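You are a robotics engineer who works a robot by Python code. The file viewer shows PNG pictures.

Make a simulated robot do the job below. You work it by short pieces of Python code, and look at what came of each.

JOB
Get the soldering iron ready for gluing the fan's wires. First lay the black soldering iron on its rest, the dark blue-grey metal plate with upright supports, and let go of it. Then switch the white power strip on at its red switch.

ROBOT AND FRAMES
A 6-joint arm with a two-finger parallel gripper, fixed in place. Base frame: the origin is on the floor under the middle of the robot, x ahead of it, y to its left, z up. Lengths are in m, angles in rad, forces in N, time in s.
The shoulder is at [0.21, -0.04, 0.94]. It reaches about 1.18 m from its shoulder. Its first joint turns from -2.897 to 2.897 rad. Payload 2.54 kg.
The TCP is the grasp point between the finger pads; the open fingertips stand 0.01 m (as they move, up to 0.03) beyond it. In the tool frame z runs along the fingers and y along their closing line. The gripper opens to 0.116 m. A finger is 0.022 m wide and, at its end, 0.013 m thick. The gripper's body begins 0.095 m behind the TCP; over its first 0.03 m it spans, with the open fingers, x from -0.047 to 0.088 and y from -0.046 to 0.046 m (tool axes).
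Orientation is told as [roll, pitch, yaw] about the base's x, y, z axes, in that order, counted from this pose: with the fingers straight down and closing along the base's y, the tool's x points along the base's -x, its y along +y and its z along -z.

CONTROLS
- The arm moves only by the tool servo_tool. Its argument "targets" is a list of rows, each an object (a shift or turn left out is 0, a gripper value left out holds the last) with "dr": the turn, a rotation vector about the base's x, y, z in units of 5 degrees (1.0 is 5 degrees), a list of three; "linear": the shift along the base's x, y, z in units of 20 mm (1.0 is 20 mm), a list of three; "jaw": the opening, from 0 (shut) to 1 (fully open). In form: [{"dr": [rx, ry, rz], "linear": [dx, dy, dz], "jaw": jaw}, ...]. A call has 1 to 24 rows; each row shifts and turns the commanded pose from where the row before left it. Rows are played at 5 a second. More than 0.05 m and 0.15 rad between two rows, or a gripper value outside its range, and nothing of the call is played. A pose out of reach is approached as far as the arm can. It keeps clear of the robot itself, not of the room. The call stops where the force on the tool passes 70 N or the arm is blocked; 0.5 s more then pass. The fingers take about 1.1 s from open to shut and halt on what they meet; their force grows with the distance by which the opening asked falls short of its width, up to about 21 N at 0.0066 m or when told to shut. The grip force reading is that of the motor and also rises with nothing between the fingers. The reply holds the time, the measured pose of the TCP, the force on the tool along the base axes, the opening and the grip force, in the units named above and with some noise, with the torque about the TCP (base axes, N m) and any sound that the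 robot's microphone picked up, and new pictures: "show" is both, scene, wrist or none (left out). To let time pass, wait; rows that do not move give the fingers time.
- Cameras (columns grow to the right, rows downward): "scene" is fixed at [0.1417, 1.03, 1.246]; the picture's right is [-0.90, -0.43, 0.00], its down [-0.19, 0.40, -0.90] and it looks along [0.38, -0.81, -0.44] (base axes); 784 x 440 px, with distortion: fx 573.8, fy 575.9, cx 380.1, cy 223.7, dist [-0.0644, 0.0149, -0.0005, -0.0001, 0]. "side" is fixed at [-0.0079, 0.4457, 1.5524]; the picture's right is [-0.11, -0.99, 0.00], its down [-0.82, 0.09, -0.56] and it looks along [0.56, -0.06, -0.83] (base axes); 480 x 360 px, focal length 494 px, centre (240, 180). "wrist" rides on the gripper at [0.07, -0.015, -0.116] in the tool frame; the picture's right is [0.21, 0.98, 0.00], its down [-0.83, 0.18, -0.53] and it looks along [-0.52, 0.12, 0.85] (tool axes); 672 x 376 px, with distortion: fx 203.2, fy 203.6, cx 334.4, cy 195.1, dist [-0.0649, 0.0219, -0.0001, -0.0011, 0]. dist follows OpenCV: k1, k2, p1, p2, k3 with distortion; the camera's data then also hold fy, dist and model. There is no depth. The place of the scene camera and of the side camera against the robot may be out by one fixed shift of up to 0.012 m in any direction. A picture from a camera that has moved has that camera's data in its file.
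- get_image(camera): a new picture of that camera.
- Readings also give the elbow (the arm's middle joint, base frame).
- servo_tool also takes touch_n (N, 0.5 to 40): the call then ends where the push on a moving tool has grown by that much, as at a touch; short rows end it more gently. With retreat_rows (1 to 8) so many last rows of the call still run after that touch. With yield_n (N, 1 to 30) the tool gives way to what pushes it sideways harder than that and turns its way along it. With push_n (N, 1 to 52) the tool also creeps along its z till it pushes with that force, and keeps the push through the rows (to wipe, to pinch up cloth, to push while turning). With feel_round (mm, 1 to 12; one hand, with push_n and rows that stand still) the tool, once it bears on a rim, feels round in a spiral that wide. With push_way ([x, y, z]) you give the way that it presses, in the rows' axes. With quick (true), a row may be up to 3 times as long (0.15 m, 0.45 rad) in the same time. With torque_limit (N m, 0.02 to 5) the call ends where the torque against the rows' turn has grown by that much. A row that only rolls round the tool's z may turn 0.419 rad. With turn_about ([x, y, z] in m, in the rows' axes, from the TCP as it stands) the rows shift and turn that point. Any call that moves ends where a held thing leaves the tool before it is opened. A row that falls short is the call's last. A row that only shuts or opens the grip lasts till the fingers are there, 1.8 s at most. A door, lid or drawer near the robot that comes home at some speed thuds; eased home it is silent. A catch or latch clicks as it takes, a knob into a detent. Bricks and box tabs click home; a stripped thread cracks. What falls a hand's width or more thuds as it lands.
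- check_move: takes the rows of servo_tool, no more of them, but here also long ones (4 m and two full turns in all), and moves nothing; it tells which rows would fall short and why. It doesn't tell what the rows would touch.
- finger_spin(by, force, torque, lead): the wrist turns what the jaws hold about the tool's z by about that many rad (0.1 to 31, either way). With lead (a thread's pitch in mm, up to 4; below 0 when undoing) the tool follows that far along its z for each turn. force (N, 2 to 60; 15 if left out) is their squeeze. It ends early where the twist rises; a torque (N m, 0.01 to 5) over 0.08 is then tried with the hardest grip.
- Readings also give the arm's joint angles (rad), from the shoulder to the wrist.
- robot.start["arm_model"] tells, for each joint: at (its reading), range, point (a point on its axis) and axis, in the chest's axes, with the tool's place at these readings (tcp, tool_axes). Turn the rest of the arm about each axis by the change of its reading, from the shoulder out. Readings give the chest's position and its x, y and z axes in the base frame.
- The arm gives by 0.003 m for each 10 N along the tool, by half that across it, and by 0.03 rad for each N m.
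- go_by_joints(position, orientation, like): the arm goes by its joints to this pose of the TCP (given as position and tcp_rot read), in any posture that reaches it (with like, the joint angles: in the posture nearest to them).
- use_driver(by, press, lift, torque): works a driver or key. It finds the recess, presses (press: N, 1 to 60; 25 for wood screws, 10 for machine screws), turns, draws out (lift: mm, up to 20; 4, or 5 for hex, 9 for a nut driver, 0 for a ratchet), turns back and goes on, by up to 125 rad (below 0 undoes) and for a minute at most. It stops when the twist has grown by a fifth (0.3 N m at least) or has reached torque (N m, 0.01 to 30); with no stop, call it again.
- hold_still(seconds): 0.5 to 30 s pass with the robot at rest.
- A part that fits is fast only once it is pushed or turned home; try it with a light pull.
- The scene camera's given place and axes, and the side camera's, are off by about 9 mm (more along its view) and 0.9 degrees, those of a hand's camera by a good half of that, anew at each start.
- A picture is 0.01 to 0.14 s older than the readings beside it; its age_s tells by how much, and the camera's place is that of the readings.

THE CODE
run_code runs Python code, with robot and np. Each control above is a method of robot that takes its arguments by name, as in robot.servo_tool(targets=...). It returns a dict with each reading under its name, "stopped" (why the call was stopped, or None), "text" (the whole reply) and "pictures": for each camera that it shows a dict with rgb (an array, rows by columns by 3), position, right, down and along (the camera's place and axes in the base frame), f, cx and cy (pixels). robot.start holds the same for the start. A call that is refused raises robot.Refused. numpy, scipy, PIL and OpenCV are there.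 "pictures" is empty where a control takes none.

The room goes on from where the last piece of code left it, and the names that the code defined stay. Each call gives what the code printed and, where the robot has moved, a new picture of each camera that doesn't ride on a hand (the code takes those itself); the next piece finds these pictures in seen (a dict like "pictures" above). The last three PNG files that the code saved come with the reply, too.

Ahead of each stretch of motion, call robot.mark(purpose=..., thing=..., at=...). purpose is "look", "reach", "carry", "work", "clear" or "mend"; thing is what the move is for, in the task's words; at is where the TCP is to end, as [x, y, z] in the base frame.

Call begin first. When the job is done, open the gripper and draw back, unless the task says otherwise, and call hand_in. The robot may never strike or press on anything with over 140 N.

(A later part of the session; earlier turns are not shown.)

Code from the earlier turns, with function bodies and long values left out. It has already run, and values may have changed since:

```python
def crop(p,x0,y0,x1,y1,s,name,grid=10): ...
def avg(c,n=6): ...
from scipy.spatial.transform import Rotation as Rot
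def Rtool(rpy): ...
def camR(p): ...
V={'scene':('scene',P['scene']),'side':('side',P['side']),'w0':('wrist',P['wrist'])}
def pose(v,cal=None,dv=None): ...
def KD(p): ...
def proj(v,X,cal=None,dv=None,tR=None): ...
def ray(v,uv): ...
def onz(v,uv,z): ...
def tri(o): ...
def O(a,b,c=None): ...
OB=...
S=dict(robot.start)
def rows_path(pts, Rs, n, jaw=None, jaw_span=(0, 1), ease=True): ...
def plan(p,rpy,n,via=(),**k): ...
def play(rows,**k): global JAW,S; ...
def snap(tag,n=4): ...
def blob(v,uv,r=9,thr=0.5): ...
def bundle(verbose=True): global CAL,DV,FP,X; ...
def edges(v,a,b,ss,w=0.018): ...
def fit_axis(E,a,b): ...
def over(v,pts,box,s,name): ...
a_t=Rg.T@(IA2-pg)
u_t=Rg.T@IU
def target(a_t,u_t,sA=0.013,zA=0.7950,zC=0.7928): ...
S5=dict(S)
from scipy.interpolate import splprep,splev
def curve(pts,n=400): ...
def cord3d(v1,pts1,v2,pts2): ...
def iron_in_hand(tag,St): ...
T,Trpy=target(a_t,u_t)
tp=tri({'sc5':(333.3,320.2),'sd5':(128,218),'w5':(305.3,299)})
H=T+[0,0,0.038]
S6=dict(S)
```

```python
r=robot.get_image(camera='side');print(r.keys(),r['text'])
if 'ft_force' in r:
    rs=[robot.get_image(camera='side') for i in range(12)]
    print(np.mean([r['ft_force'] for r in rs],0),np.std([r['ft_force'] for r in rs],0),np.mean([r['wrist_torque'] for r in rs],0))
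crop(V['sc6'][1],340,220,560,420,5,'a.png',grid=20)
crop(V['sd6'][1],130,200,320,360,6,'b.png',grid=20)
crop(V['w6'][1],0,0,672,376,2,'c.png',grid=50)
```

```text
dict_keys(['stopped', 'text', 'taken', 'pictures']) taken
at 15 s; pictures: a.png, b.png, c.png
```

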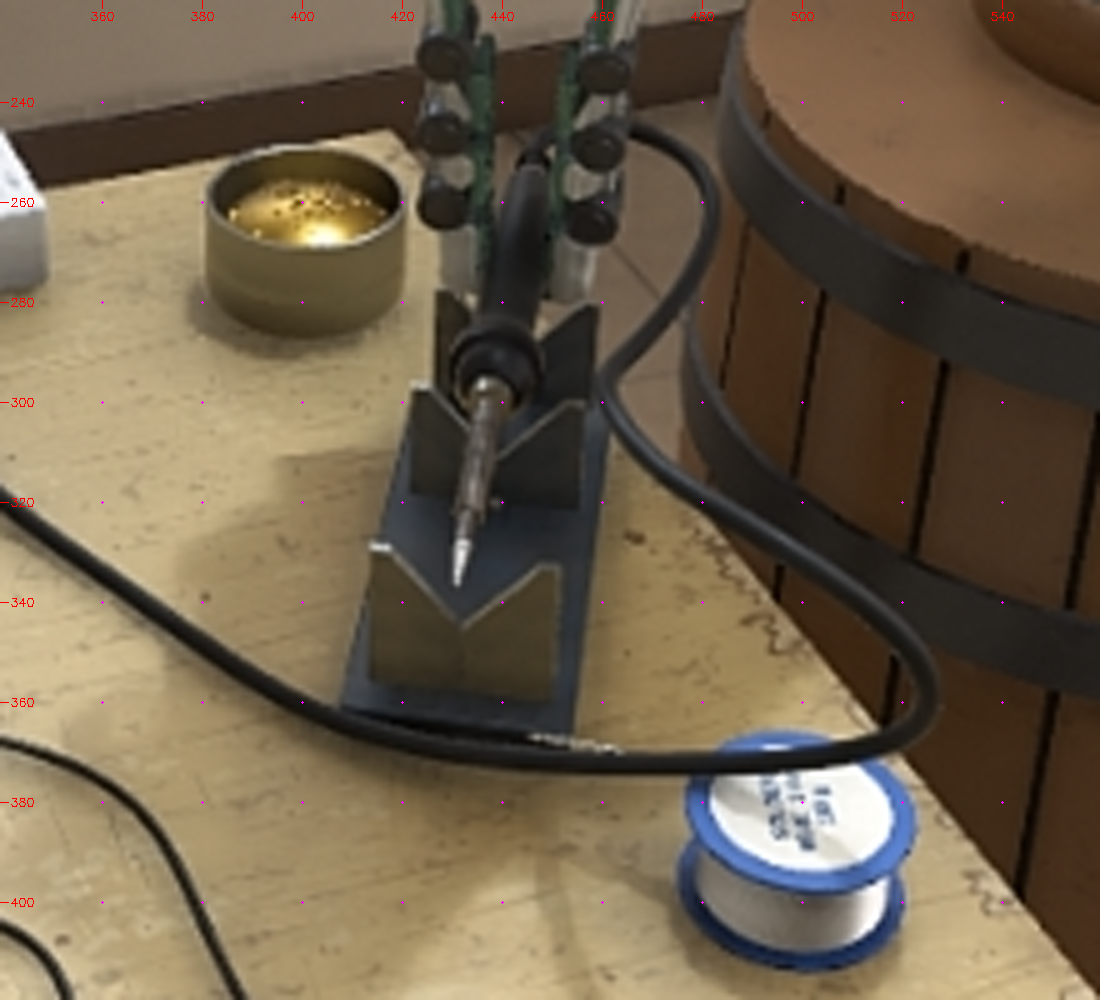

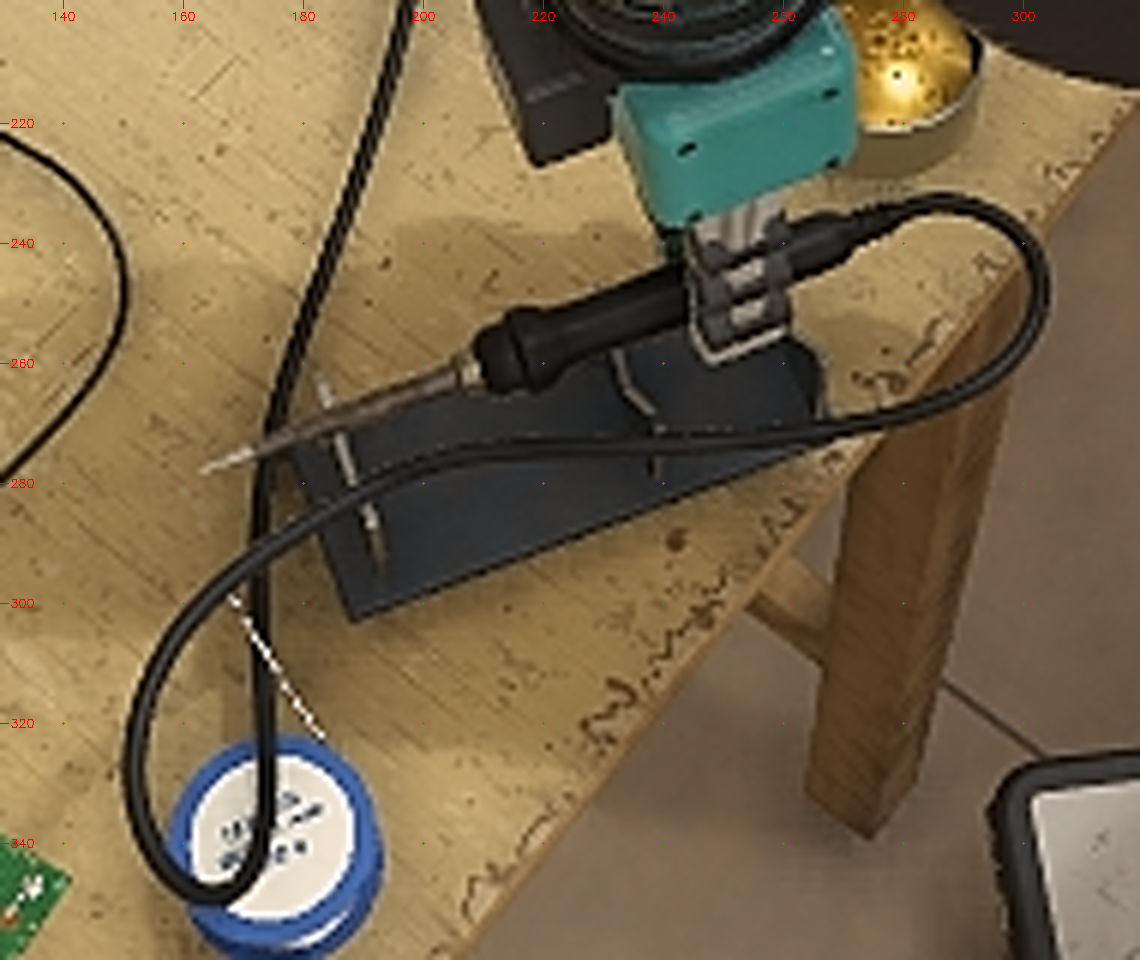

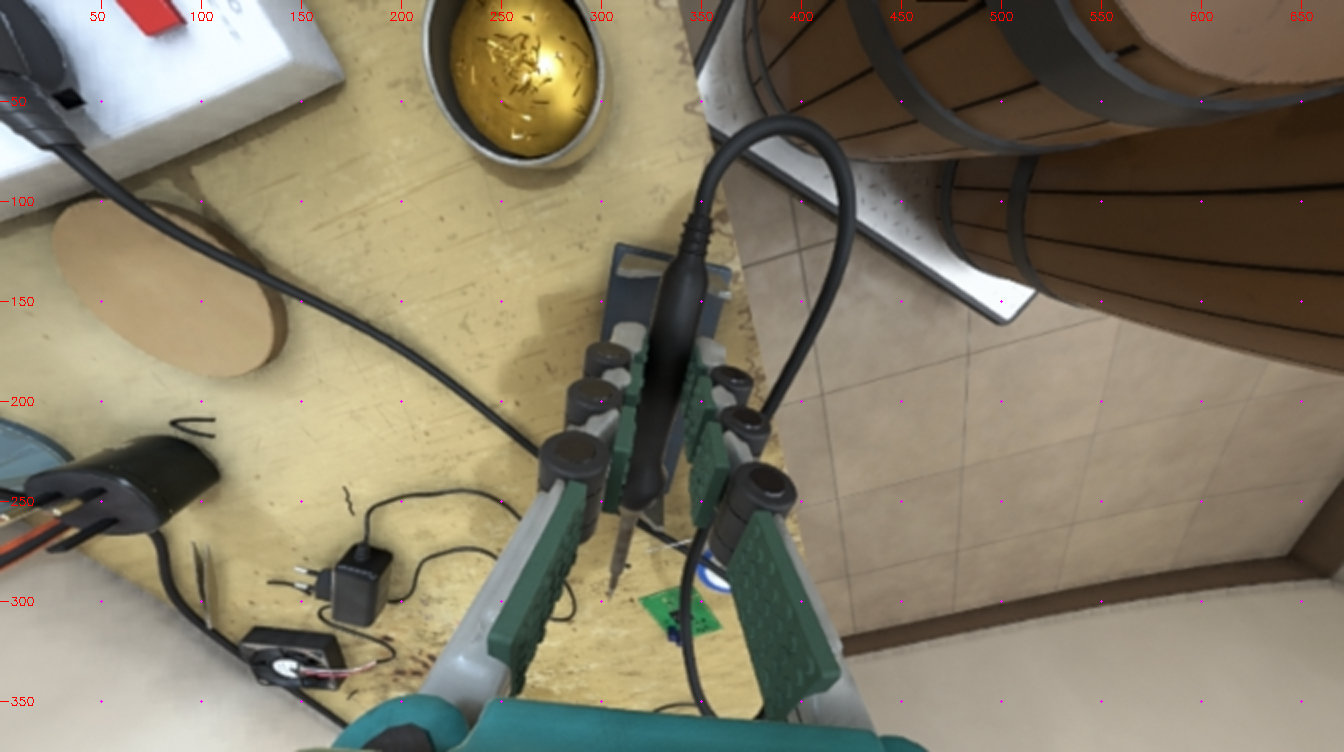

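```python
def down_rows(Tt,rpy,steps,nlat=4):
    d=np.array(Tt)-S['position'];rv=Rot.from_matrix(Rtool(rpy)@Rtool(S['tcp_rot']).T).as_rotvec()
    return [{'linear':[d[0]/nlat/.02*(i<nlat),d[1]/nlat/.02*(i<nlat),-s/20],'dr':(rv/nlat/np.radians(5)*(i<nlat)).tolist()} for i,s in enumerate(steps)]
steps=[3,5,5,5,5,4,3,2,1.5,1.2,1,1,1,1,1,1,1]
print(S['position'][2]-sum(steps)/1000,T)
play(down_rows(T,Trpy,steps),touch_n=2.0)
snap('7',2);snap('7',3); S7=dict(S)
crop(V['sc7'][1],390,240,540,400,6,'a.png',grid=20)
crop(V['sd7'][1],140,210,320,360,6,'b.png',grid=20)
crop(V['w7'][1],250,50,430,320,4,'c.png',grid=20)
```

```text
0.8117000000000001 [0.35297346 0.39132969 0.81665554]
clock: 17.9
position: [0.3511, 0.3907, 0.8174]
tcp_rot: [-0.003, 0.074, 1.832]
ft_force: [0.3, 0.4, -0.2]
wrist_torque: [0.06, 0.01, -0.08]
finger_gap: 0.0162
finger_force: 20.4
joint angles: [-1.276, 0.269, 0.0, 2.457, -0.044, 1.632, -0.559]
elbow: [0.2426, 0.0752, 1.3665]
joints allow a turn about the tool's z of: [3.491, -2.443]
chest position: [0.2109, 0.0012, 0.9388]
chest axes: [[1.0, 0.0, -0.0006], [0.0, 1.0, -0.0009], [0.0006, 0.0009, 1.0]]
stopped in row 13: the force on the tool changed by as much as was asked; the commanded pose now lies on the row's line, as far along as the tool got
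at 18 s; pictures: scene, side, a.png, b.png, c.png
```

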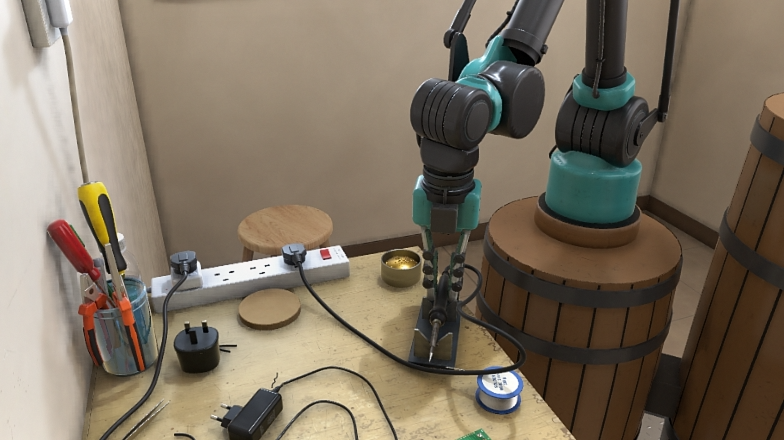

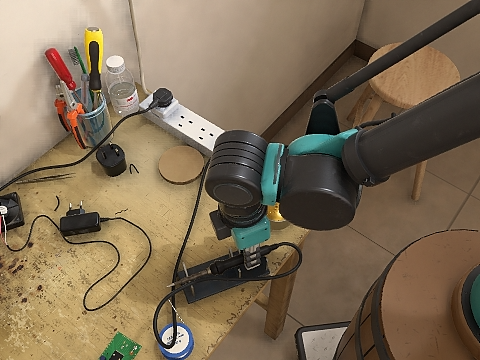

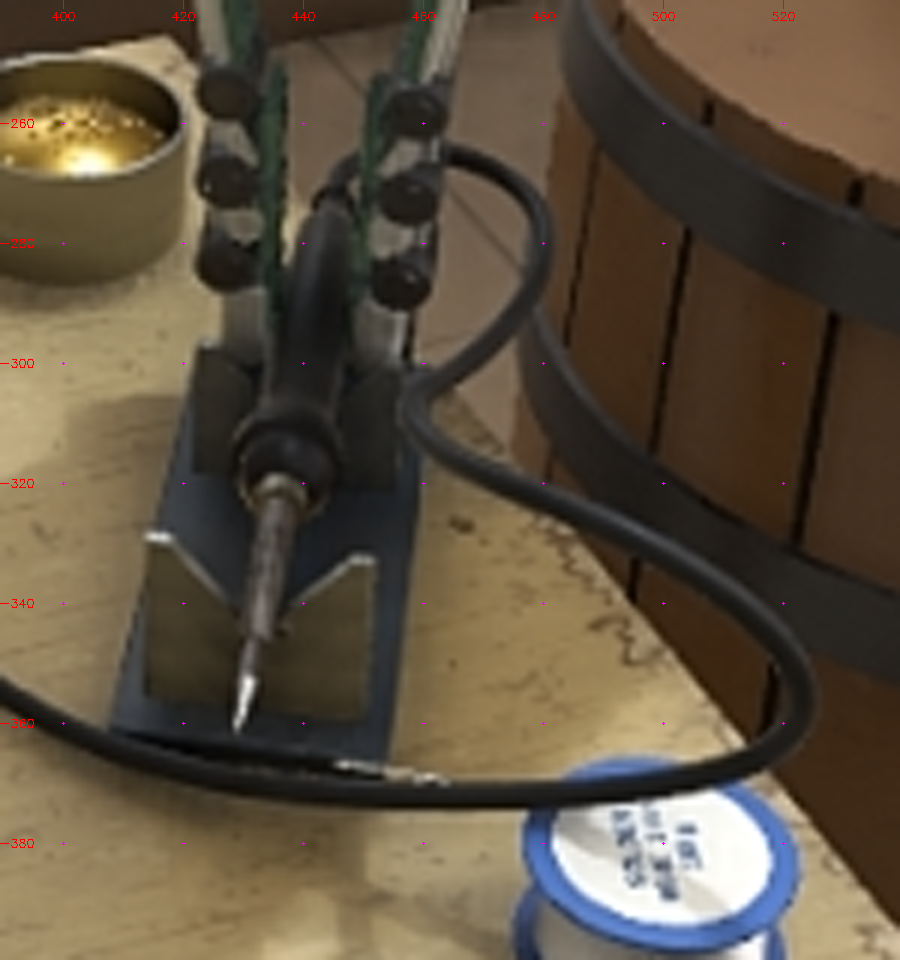

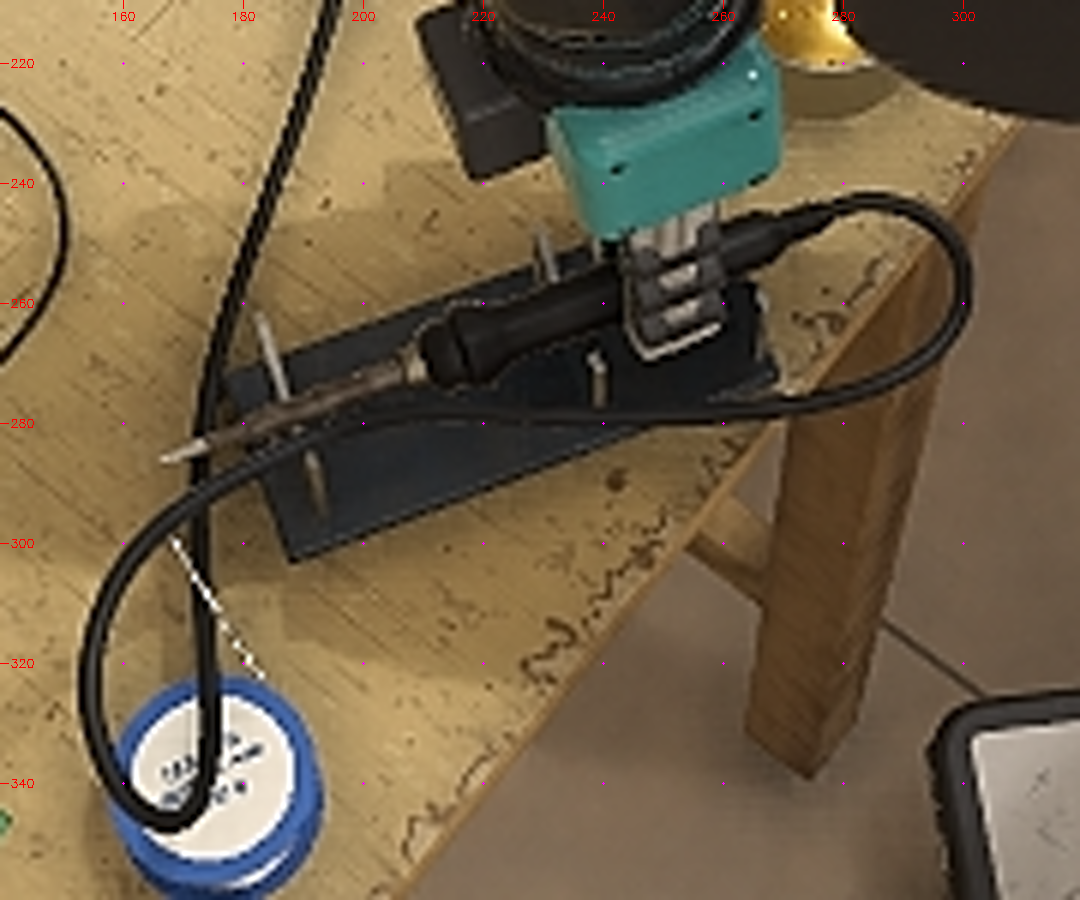

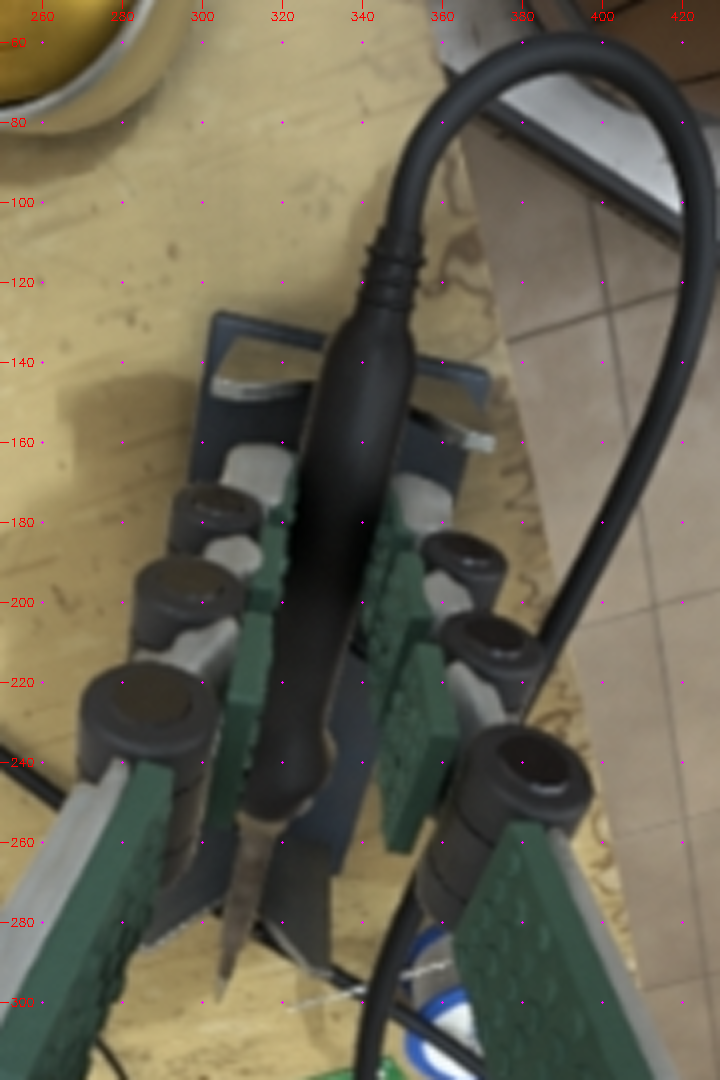

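```python
robot.mark(purpose='clear',thing='black soldering iron',at=[0.353,0.391,0.89])
play([{'linear':[0.07,0.02,-0.06]},{},{'jaw':0.17},{'jaw':0.23},{'jaw':0.29},{},{}])
snap('8',2);snap('8',3); S8=dict(S)
crop(V['sc8'][1],390,240,540,400,6,'a.png',grid=20)
crop(V['sd8'][1],140,210,320,360,6,'b.png',grid=20)
crop(V['w8'][1],250,50,430,320,4,'c.png',grid=20)
```

```text
clock: 19.8
position: [0.3522, 0.3903, 0.815]
tcp_rot: [0.001, 0.074, 1.839]
ft_force: [-0.7, -1.1, 0.2]
mean force: [-0.36, -0.09, 0.17]
wrist_torque: [0.03, 0.03, 0.02]
finger_gap: 0.0338
finger_force: 0.1
joint angles: [-1.272, 0.274, 0.0, 2.463, -0.04, 1.632, -0.567]
elbow: [0.2433, 0.0753, 1.369]
joints allow a turn about the tool's z of: [3.491, -2.443]
chest position: [0.2109, 0.0012, 0.9388]
chest axes: [[1.0, 0.0, -0.0005], [0.0, 1.0, -0.0009], [0.0005, 0.0009, 1.0]]
at 20 s; pictures: scene, side, a.png, b.png, c.png
```

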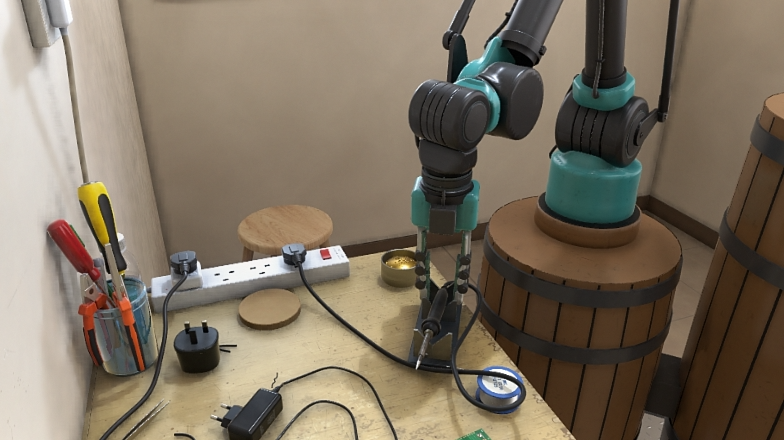

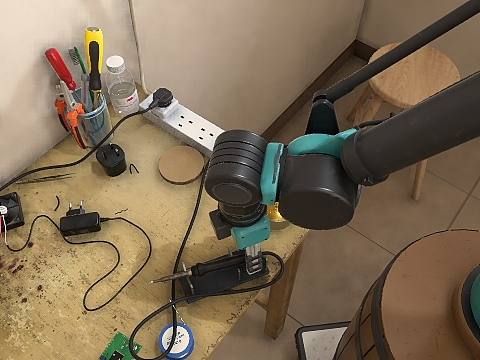

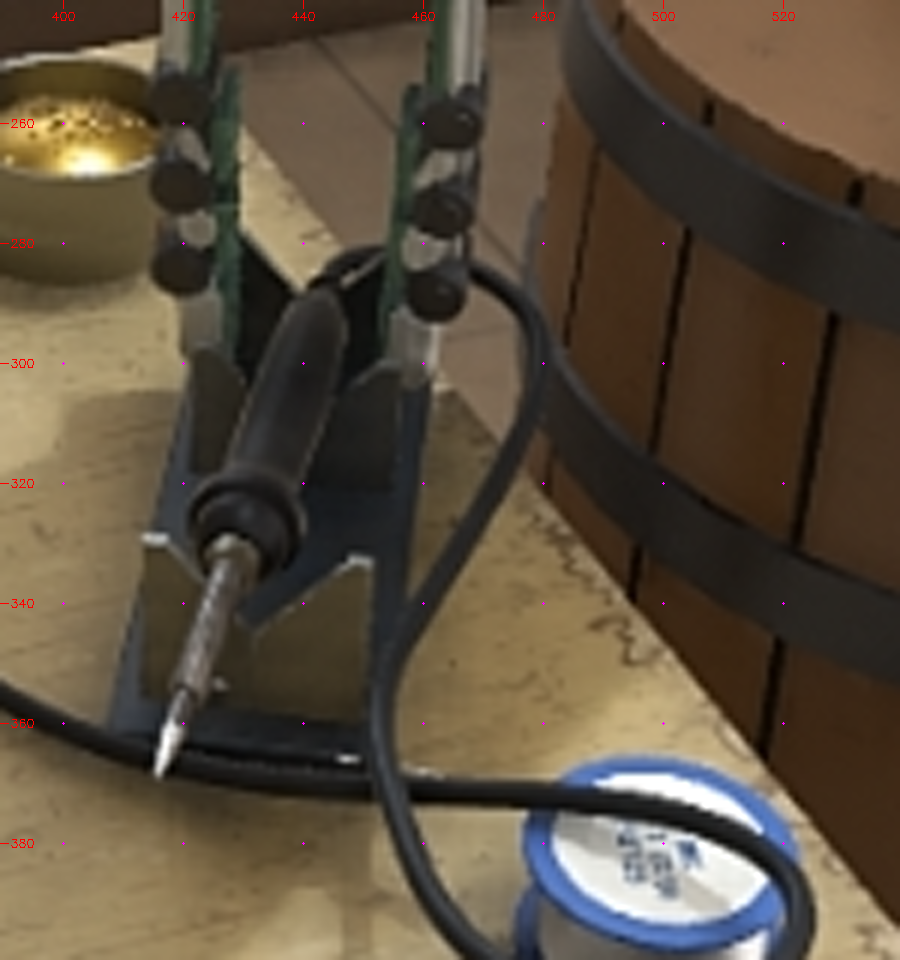

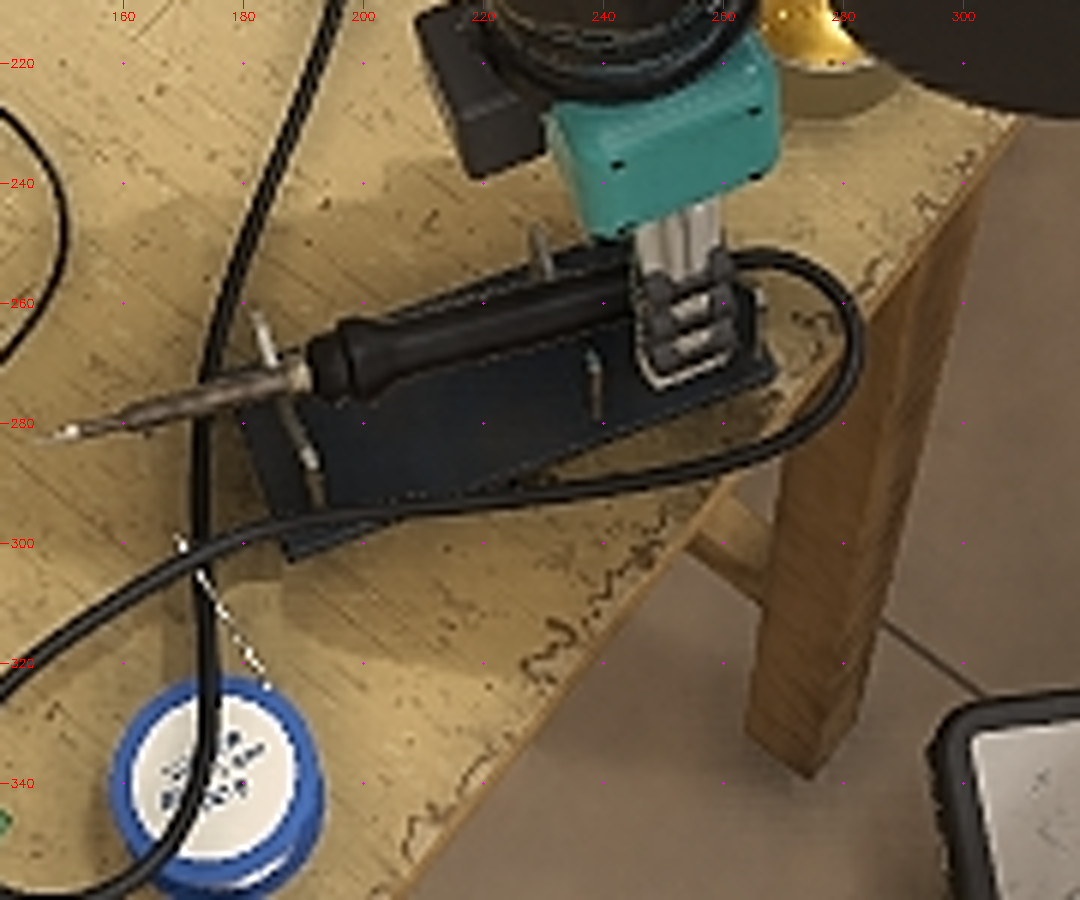

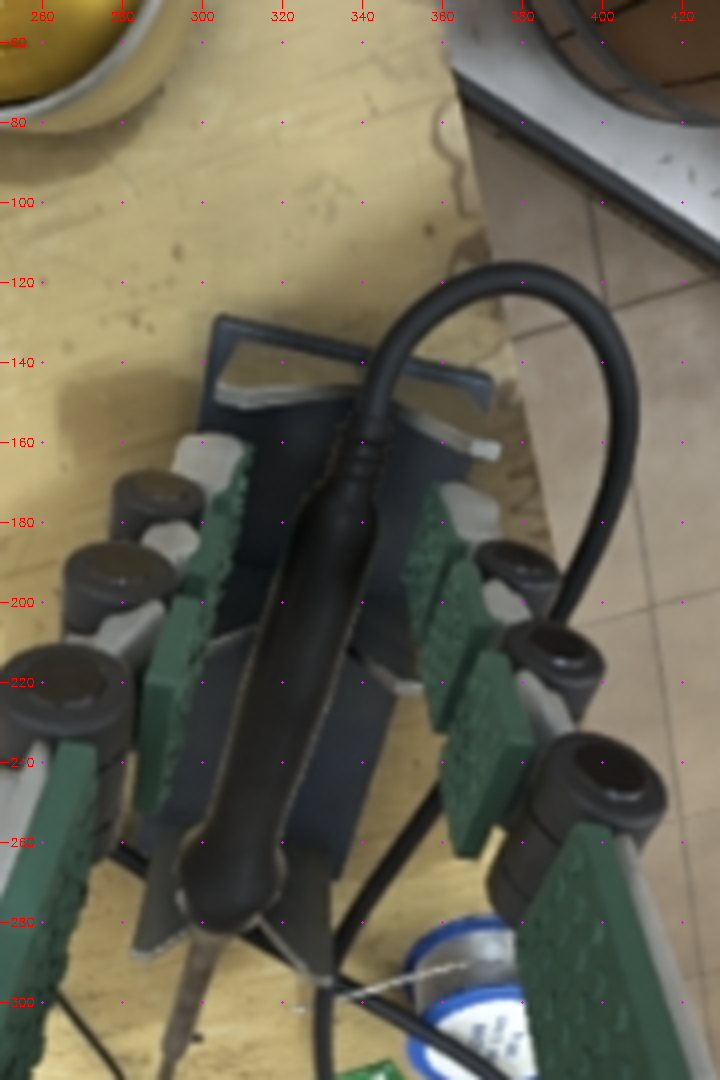

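```python
tp=tri({'sc8':(415.8,369),'sd8':(145.5,283)});rg=tri({'sc8':(428,332),'sd8':(189.5,272.3)});rr=tri({'sc8':(443,289.5),'w8':(337.5,169)})
print(tp,rg,rr,np.linalg.norm(tp-rg),np.linalg.norm(rg-rr))
RA=(X['Av']+X['Al']+X['Ar'])/3;RC=(X['Cv']+X['Cl']+X['Cr'])/3;RA[2]=RC[2]=0
eu=(RC-RA)/np.linalg.norm(RC-RA);ev=np.cross([0,0,1],eu);RR=np.array([eu,ev,[0,0,1]]).T
def inrest(p): return ((np.array(p)-RA)@RR).round(4)
for n,p in dict(tip=tp,ring=rg,rear=rr,A=X['Av'],B=X['Bv'],C=X['Cv'],tcp=S['position']).items(): print(n,inrest(p))
crop(V['sc8'][1],280,230,560,440,5,'a.png',grid=20)
crop(V['sd8'][1],80,140,320,360,5,'b.png',grid=20)
a=np.hstack([V[v][1]['rgb'][290:360,145:205] for v in ['side','sd5','sd6','sd7','sd8']])
b=np.hstack([V[v][1]['rgb'][355:425,468:528] for v in ['scene','sc5','sc6','sc7','sc8']])
crop(np.vstack([a,b]),0,0,300,140,5,'c.png',grid=0)
```

```text
[0.320042   0.56115482 0.80249934] [0.33258506 0.48942093 0.80086145] [0.35426071 0.3794212  0.79387392] 0.07284066125802251 0.11233254423234286
tip [ 0.1984 -0.0126  0.8025]
ring [ 0.1259 -0.0059  0.8009]
rear [0.0141 0.0022 0.7939]
A [ 0.0004 -0.0003  0.7816]
B [ 0.0497 -0.0002  0.7804]
C [ 0.1314 -0.0002  0.7867]
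tcp [0.0251 0.0013 0.815 ]
at 20 s; pictures: a.png, b.png, c.png
```

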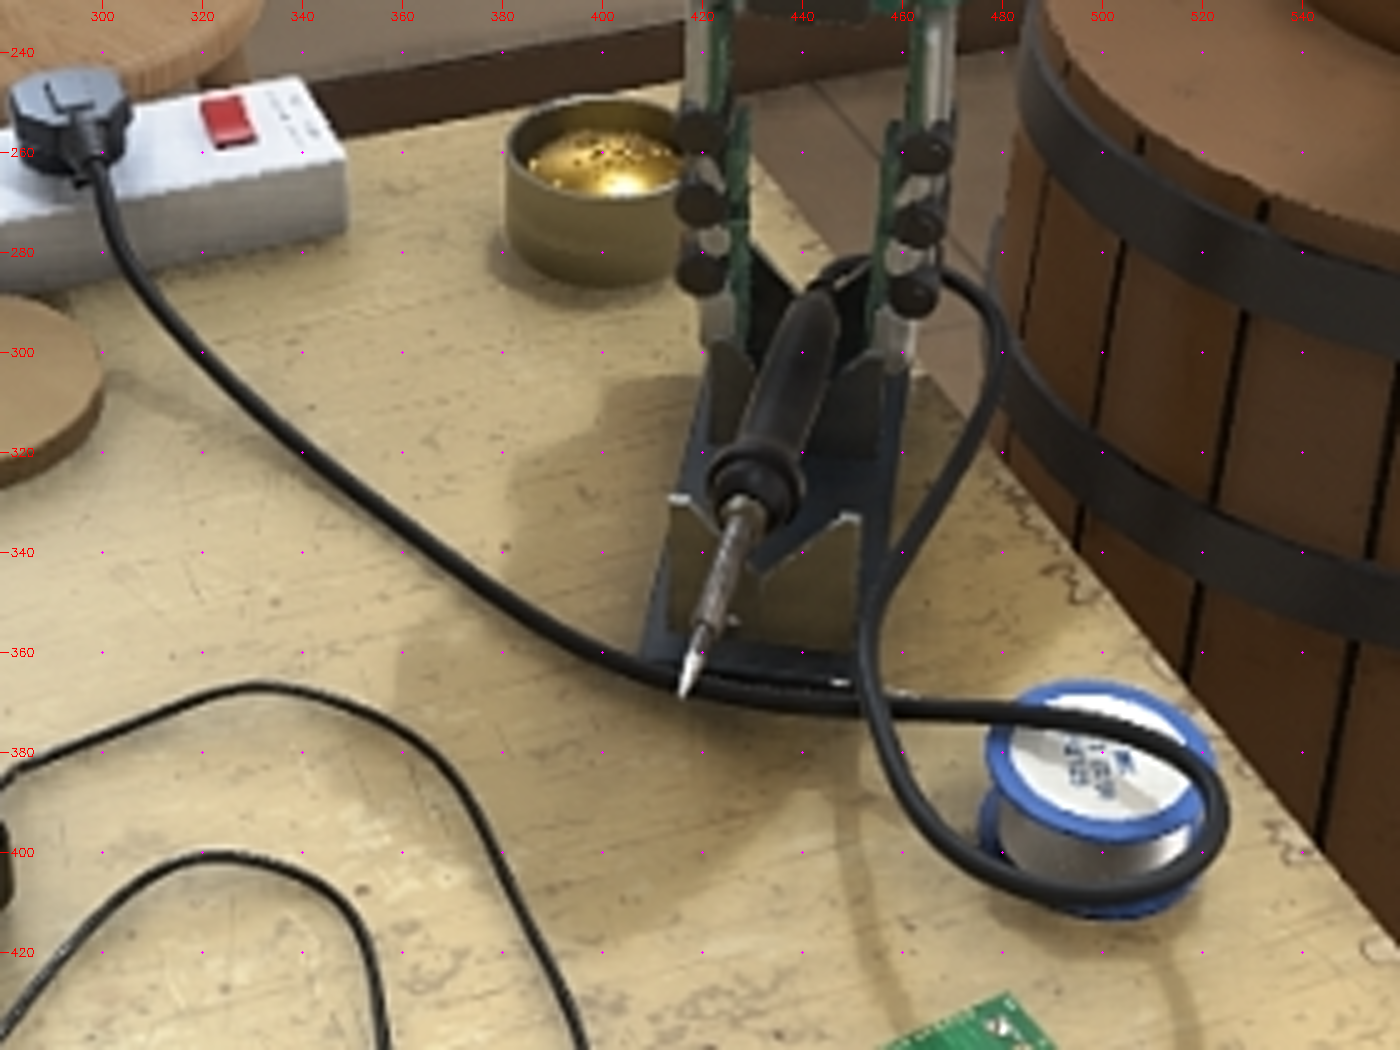

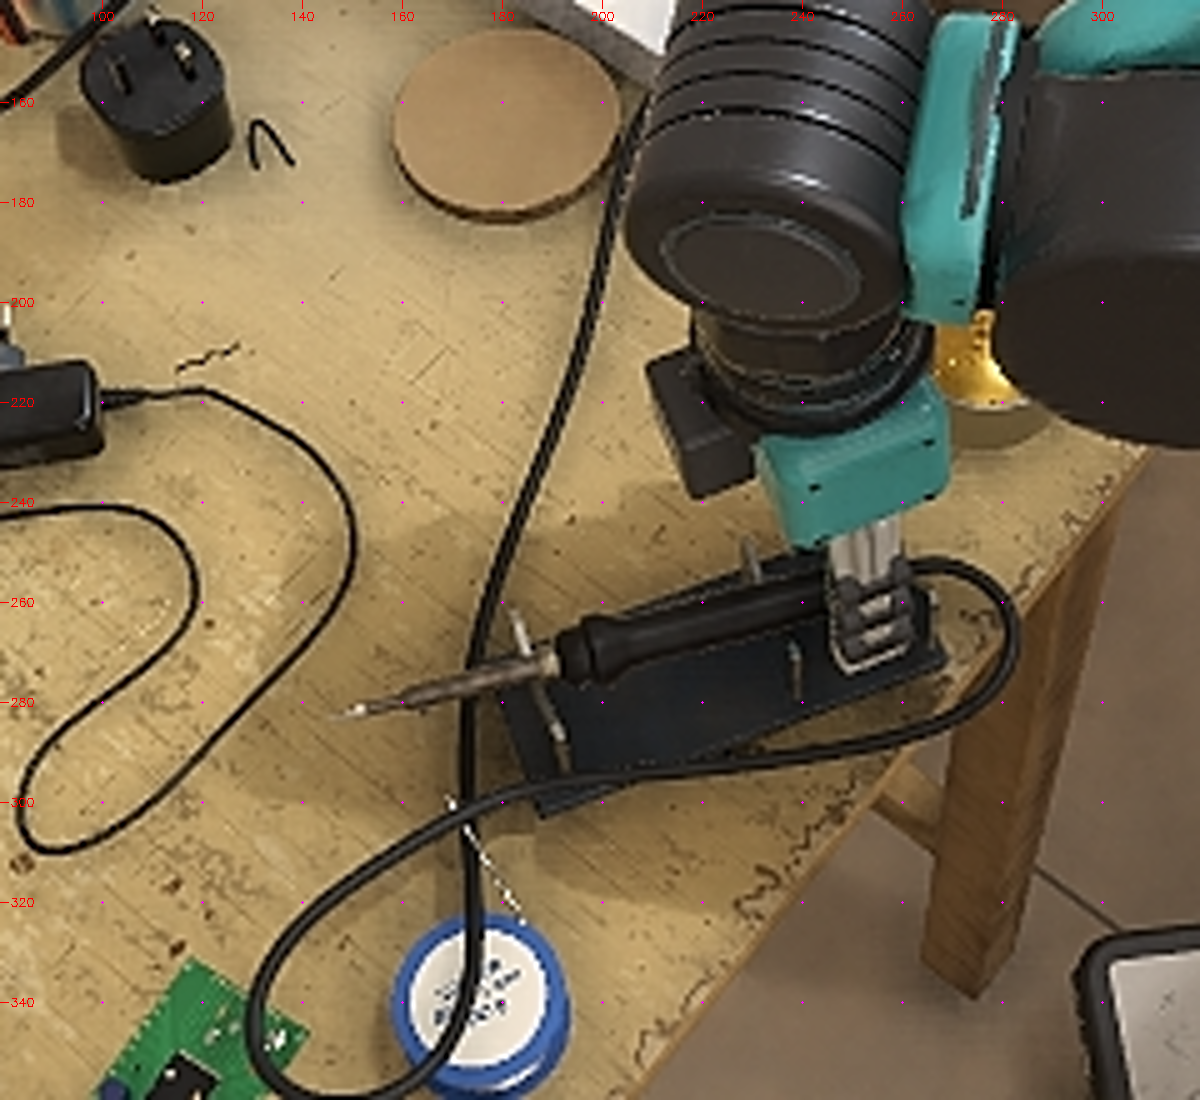

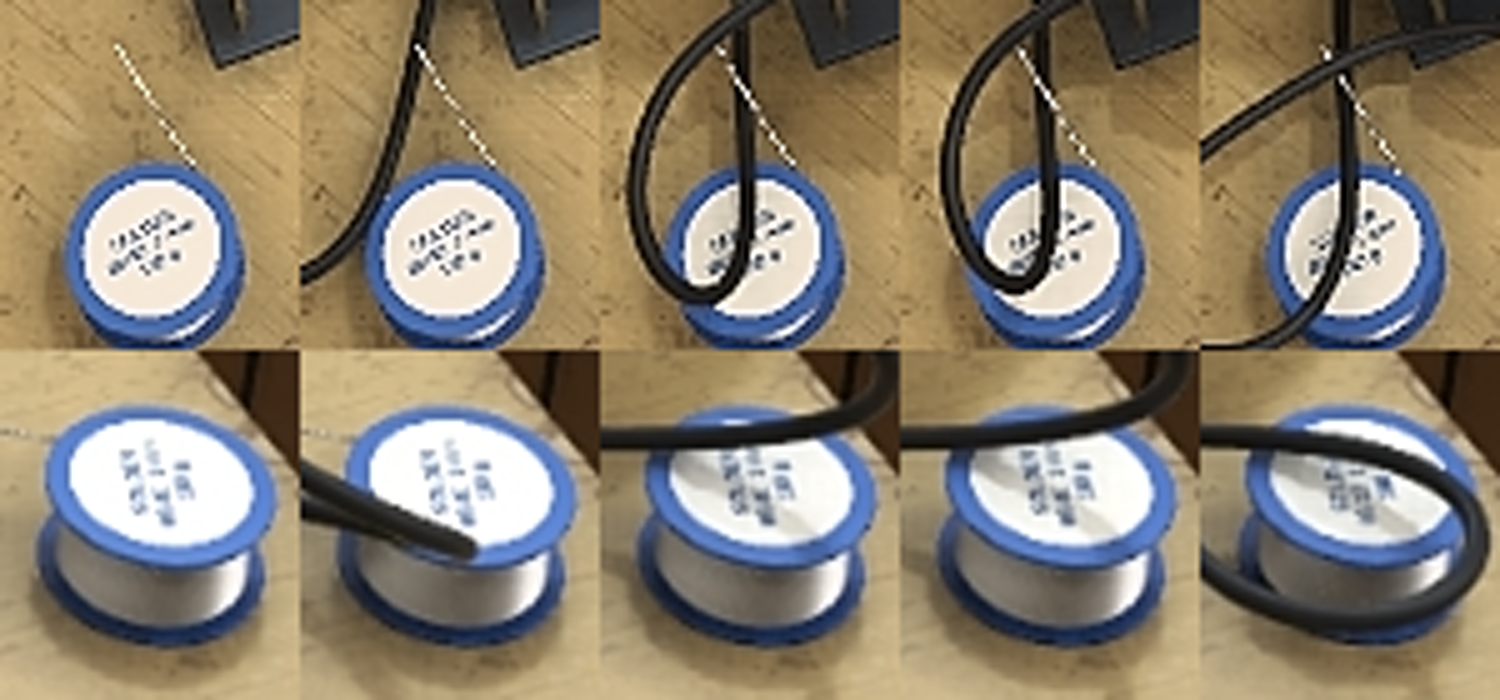

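```python
S=robot.hold_still(seconds=3);print(S['text']);F0=S
snap('9',3)
a=np.hstack([V[v][1]['rgb'][270:380,400:490] for v in ['sc7','sc8','sc9']])
crop(a,0,0,270,110,6,'a.png',grid=0)
a=np.hstack([V[v][1]['rgb'][110:340,270:380] for v in ['w7','w8','w9']])
crop(a,0,0,330,230,4,'b.png',grid=0)
cord3d('sd9',[(270,252),(282,267),(270,283),(240,290),(210,295),(180,299),(160,309),(140,323),(131,342),(140,358),(160,358),(171,345),(174,325),(173,300),(173.5,275),(180,252),(190,225)],'sc9',[(446,285),(452,281),(470,286),(479,298),(475,313),(463,333),(454,352),(454.5,370),(463,391),(478,404),(497,408),(515,404),(523,392),(516,380),(495,373),(470,371),(440,369.5),(410,364),(380,350),(350,327),(320,301)])
```

```text
clock: 22.8
position: [0.3522, 0.3903, 0.815]
tcp_rot: [0.001, 0.074, 1.839]
ft_force: [0.7, 0.3, 0.8]
mean force: [-0.16, 0.03, -0.06]
wrist_torque: [0.0, 0.01, 0.02]
finger_gap: 0.0338
finger_force: 0.0
joint angles: [-1.272, 0.274, 0.0, 2.463, -0.04, 1.632, -0.567]
elbow: [0.2433, 0.0753, 1.369]
chest position: [0.2109, 0.0012, 0.9388]
chest axes: [[1.0, 0.0, -0.0005], [0.0, 1.0, -0.0009], [0.0005, 0.0009, 1.0]]
(270, 252) [array([0.452, 0.326, 0.591])]
(282, 267) [array([0.331, 0.334, 0.782]), array([0.425, 0.303, 0.568])]
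(270, 283) [array([0.306, 0.358, 0.781]), array([0.375, 0.338, 0.607])]
(240, 290) [array([0.301, 0.409, 0.778]), array([0.343, 0.404, 0.669])]
(210, 295) [array([0.307, 0.46 , 0.755]), array([0.319, 0.46 , 0.722])]
(180, 299) [array([0.292, 0.508, 0.791]), array([0.3  , 0.51 , 0.768])]
(160, 309) [array([0.278, 0.54 , 0.794]), array([0.275, 0.539, 0.8  ])]
(140, 323) [array([0.257, 0.571, 0.8  ]), array([0.246, 0.566, 0.83 ])]
(131, 342) [array([0.228, 0.584, 0.802]), array([0.214, 0.576, 0.846])]
(140, 358) [array([0.203, 0.57 , 0.803]), array([0.196, 0.567, 0.826])]
(160, 358) [array([0.206, 0.544, 0.779]), array([0.199, 0.541, 0.802])]
(171, 345) [array([0.232, 0.529, 0.75 ]), array([0.217, 0.524, 0.8  ])]
(174, 325) [array([0.265, 0.523, 0.749]), array([0.25 , 0.519, 0.791])]
(173, 300) [array([0.289, 0.519, 0.798]), array([0.296, 0.52 , 0.778])]
(173.5, 275) [array([0.287, 0.507, 0.899]), array([0.344, 0.519, 0.768])]
(180, 252) [array([0.389, 0.506, 0.762])]
(190, 225) [array([0.441, 0.485, 0.763])]
at 23 s; pictures: scene, side, a.png, b.png
```

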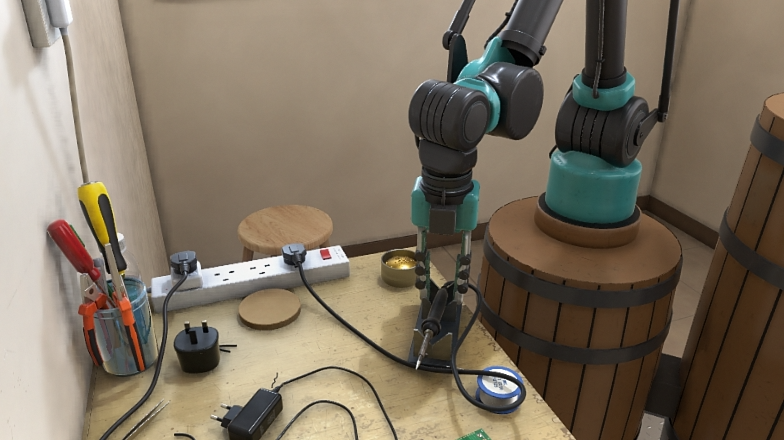

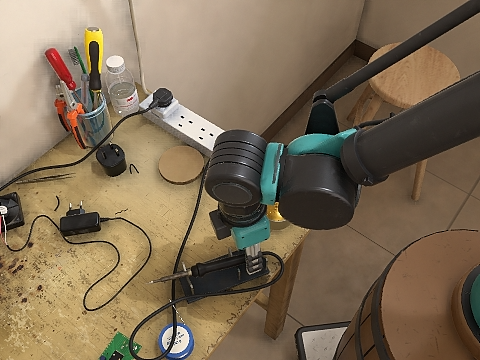

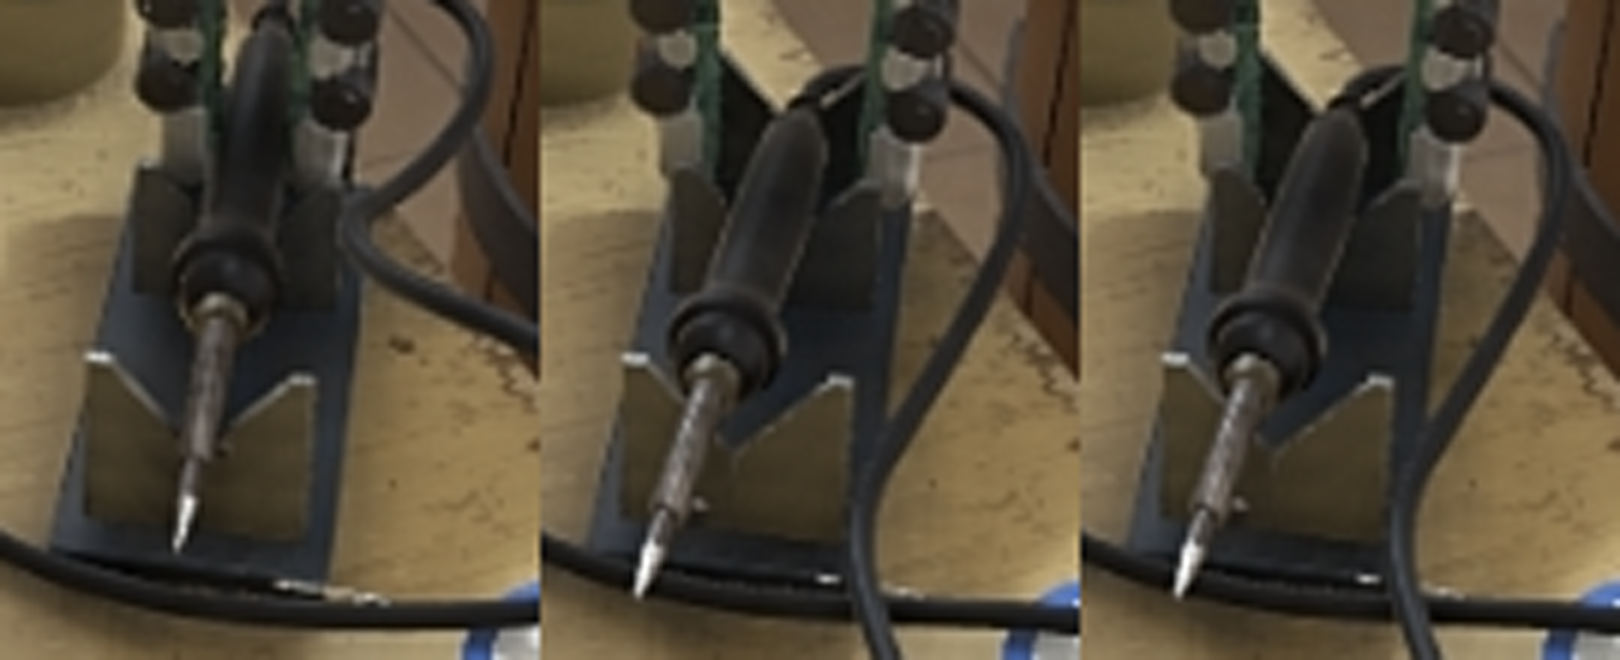

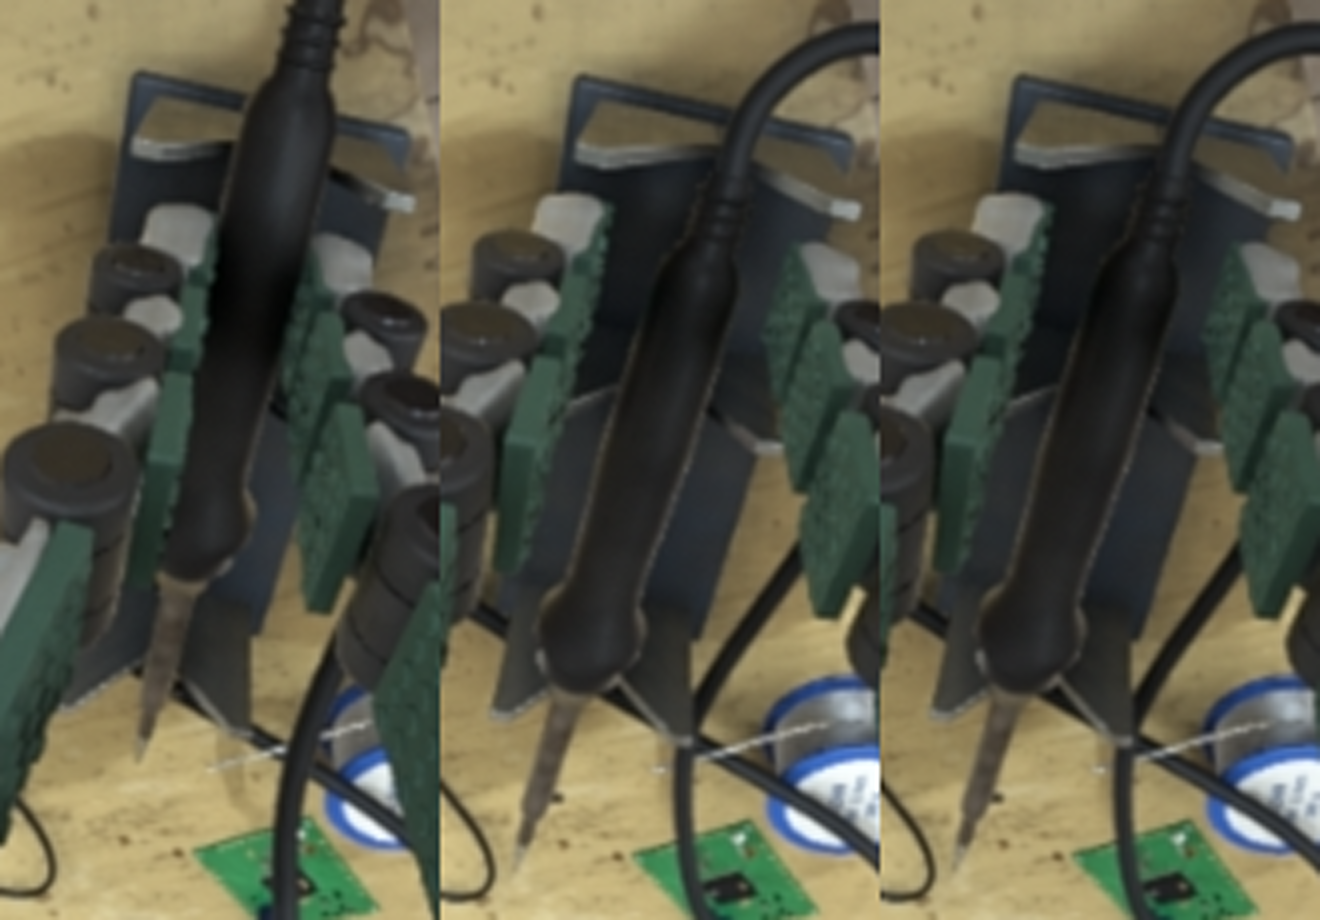

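```python
def fromrest(u,v,z): return RA+RR@np.array([u,v,z])
ryaw=np.arctan2(eu[1],eu[0])
G2=fromrest(0.0855,-0.0033,0.7977+0.0205)
robot.mark(purpose='mend',thing='black soldering iron',at=G2.tolist())
p=np.array(S['position'])
rows=plan(G2,[0,0,ryaw-0.075],11,via=[p+[0,0,.03],p+[0,0,.045],G2+[0,0,.042],G2+[0,0,.028]])
q=p.copy()
for r in rows:
    q=q+np.array(r['linear'])*.02;print(inrest(q-[0,0,.029]))
play(rows)
snap('10',3);S10=dict(S);print(inrest(S['position']))
crop(V['sc10'][1],390,240,540,400,6,'a.png',grid=20)
crop(V['sd10'][1],140,210,320,360,6,'b.png',grid=20)
crop(V['w10'][1],250,20,450,300,4,'c.png',grid=20)
```

```text
[0.0251 0.0013 0.7889]
[0.0252 0.0013 0.7941]
[0.0262 0.0012 0.8029]
[0.0317 0.0008 0.8146]
[ 0.0456 -0.0003  0.8225]
[ 0.0628 -0.0016  0.8234]
[ 0.0775 -0.0027  0.8171]
[ 0.0842 -0.0032  0.8061]
[ 0.0854 -0.0033  0.7973]
[ 0.0855 -0.0033  0.7921]
[ 0.0855 -0.0033  0.7892]
clock: 25.3
position: [0.3417, 0.4516, 0.8179]
tcp_rot: [-0.003, 0.003, 1.761]
ft_force: [0.1, 0.0, 0.7]
wrist_torque: [-0.02, 0.03, 0.01]
finger_gap: 0.0338
finger_force: 0.1
joint angles: [-1.311, 0.337, 0.0, 2.417, -0.003, 1.573, -0.45]
elbow: [0.2487, 0.1, 1.3592]
joints allow a turn about the tool's z of: [3.316, -2.443]
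chest position: [0.2109, 0.0014, 0.9388]
chest axes: [[1.0, 0.0, -0.0005], [0.0, 1.0, -0.0011], [0.0005, 0.0011, 1.0]]
[ 0.087  -0.0047  0.8179]
at 25 s; pictures: scene, side, a.png, b.png, c.png
```

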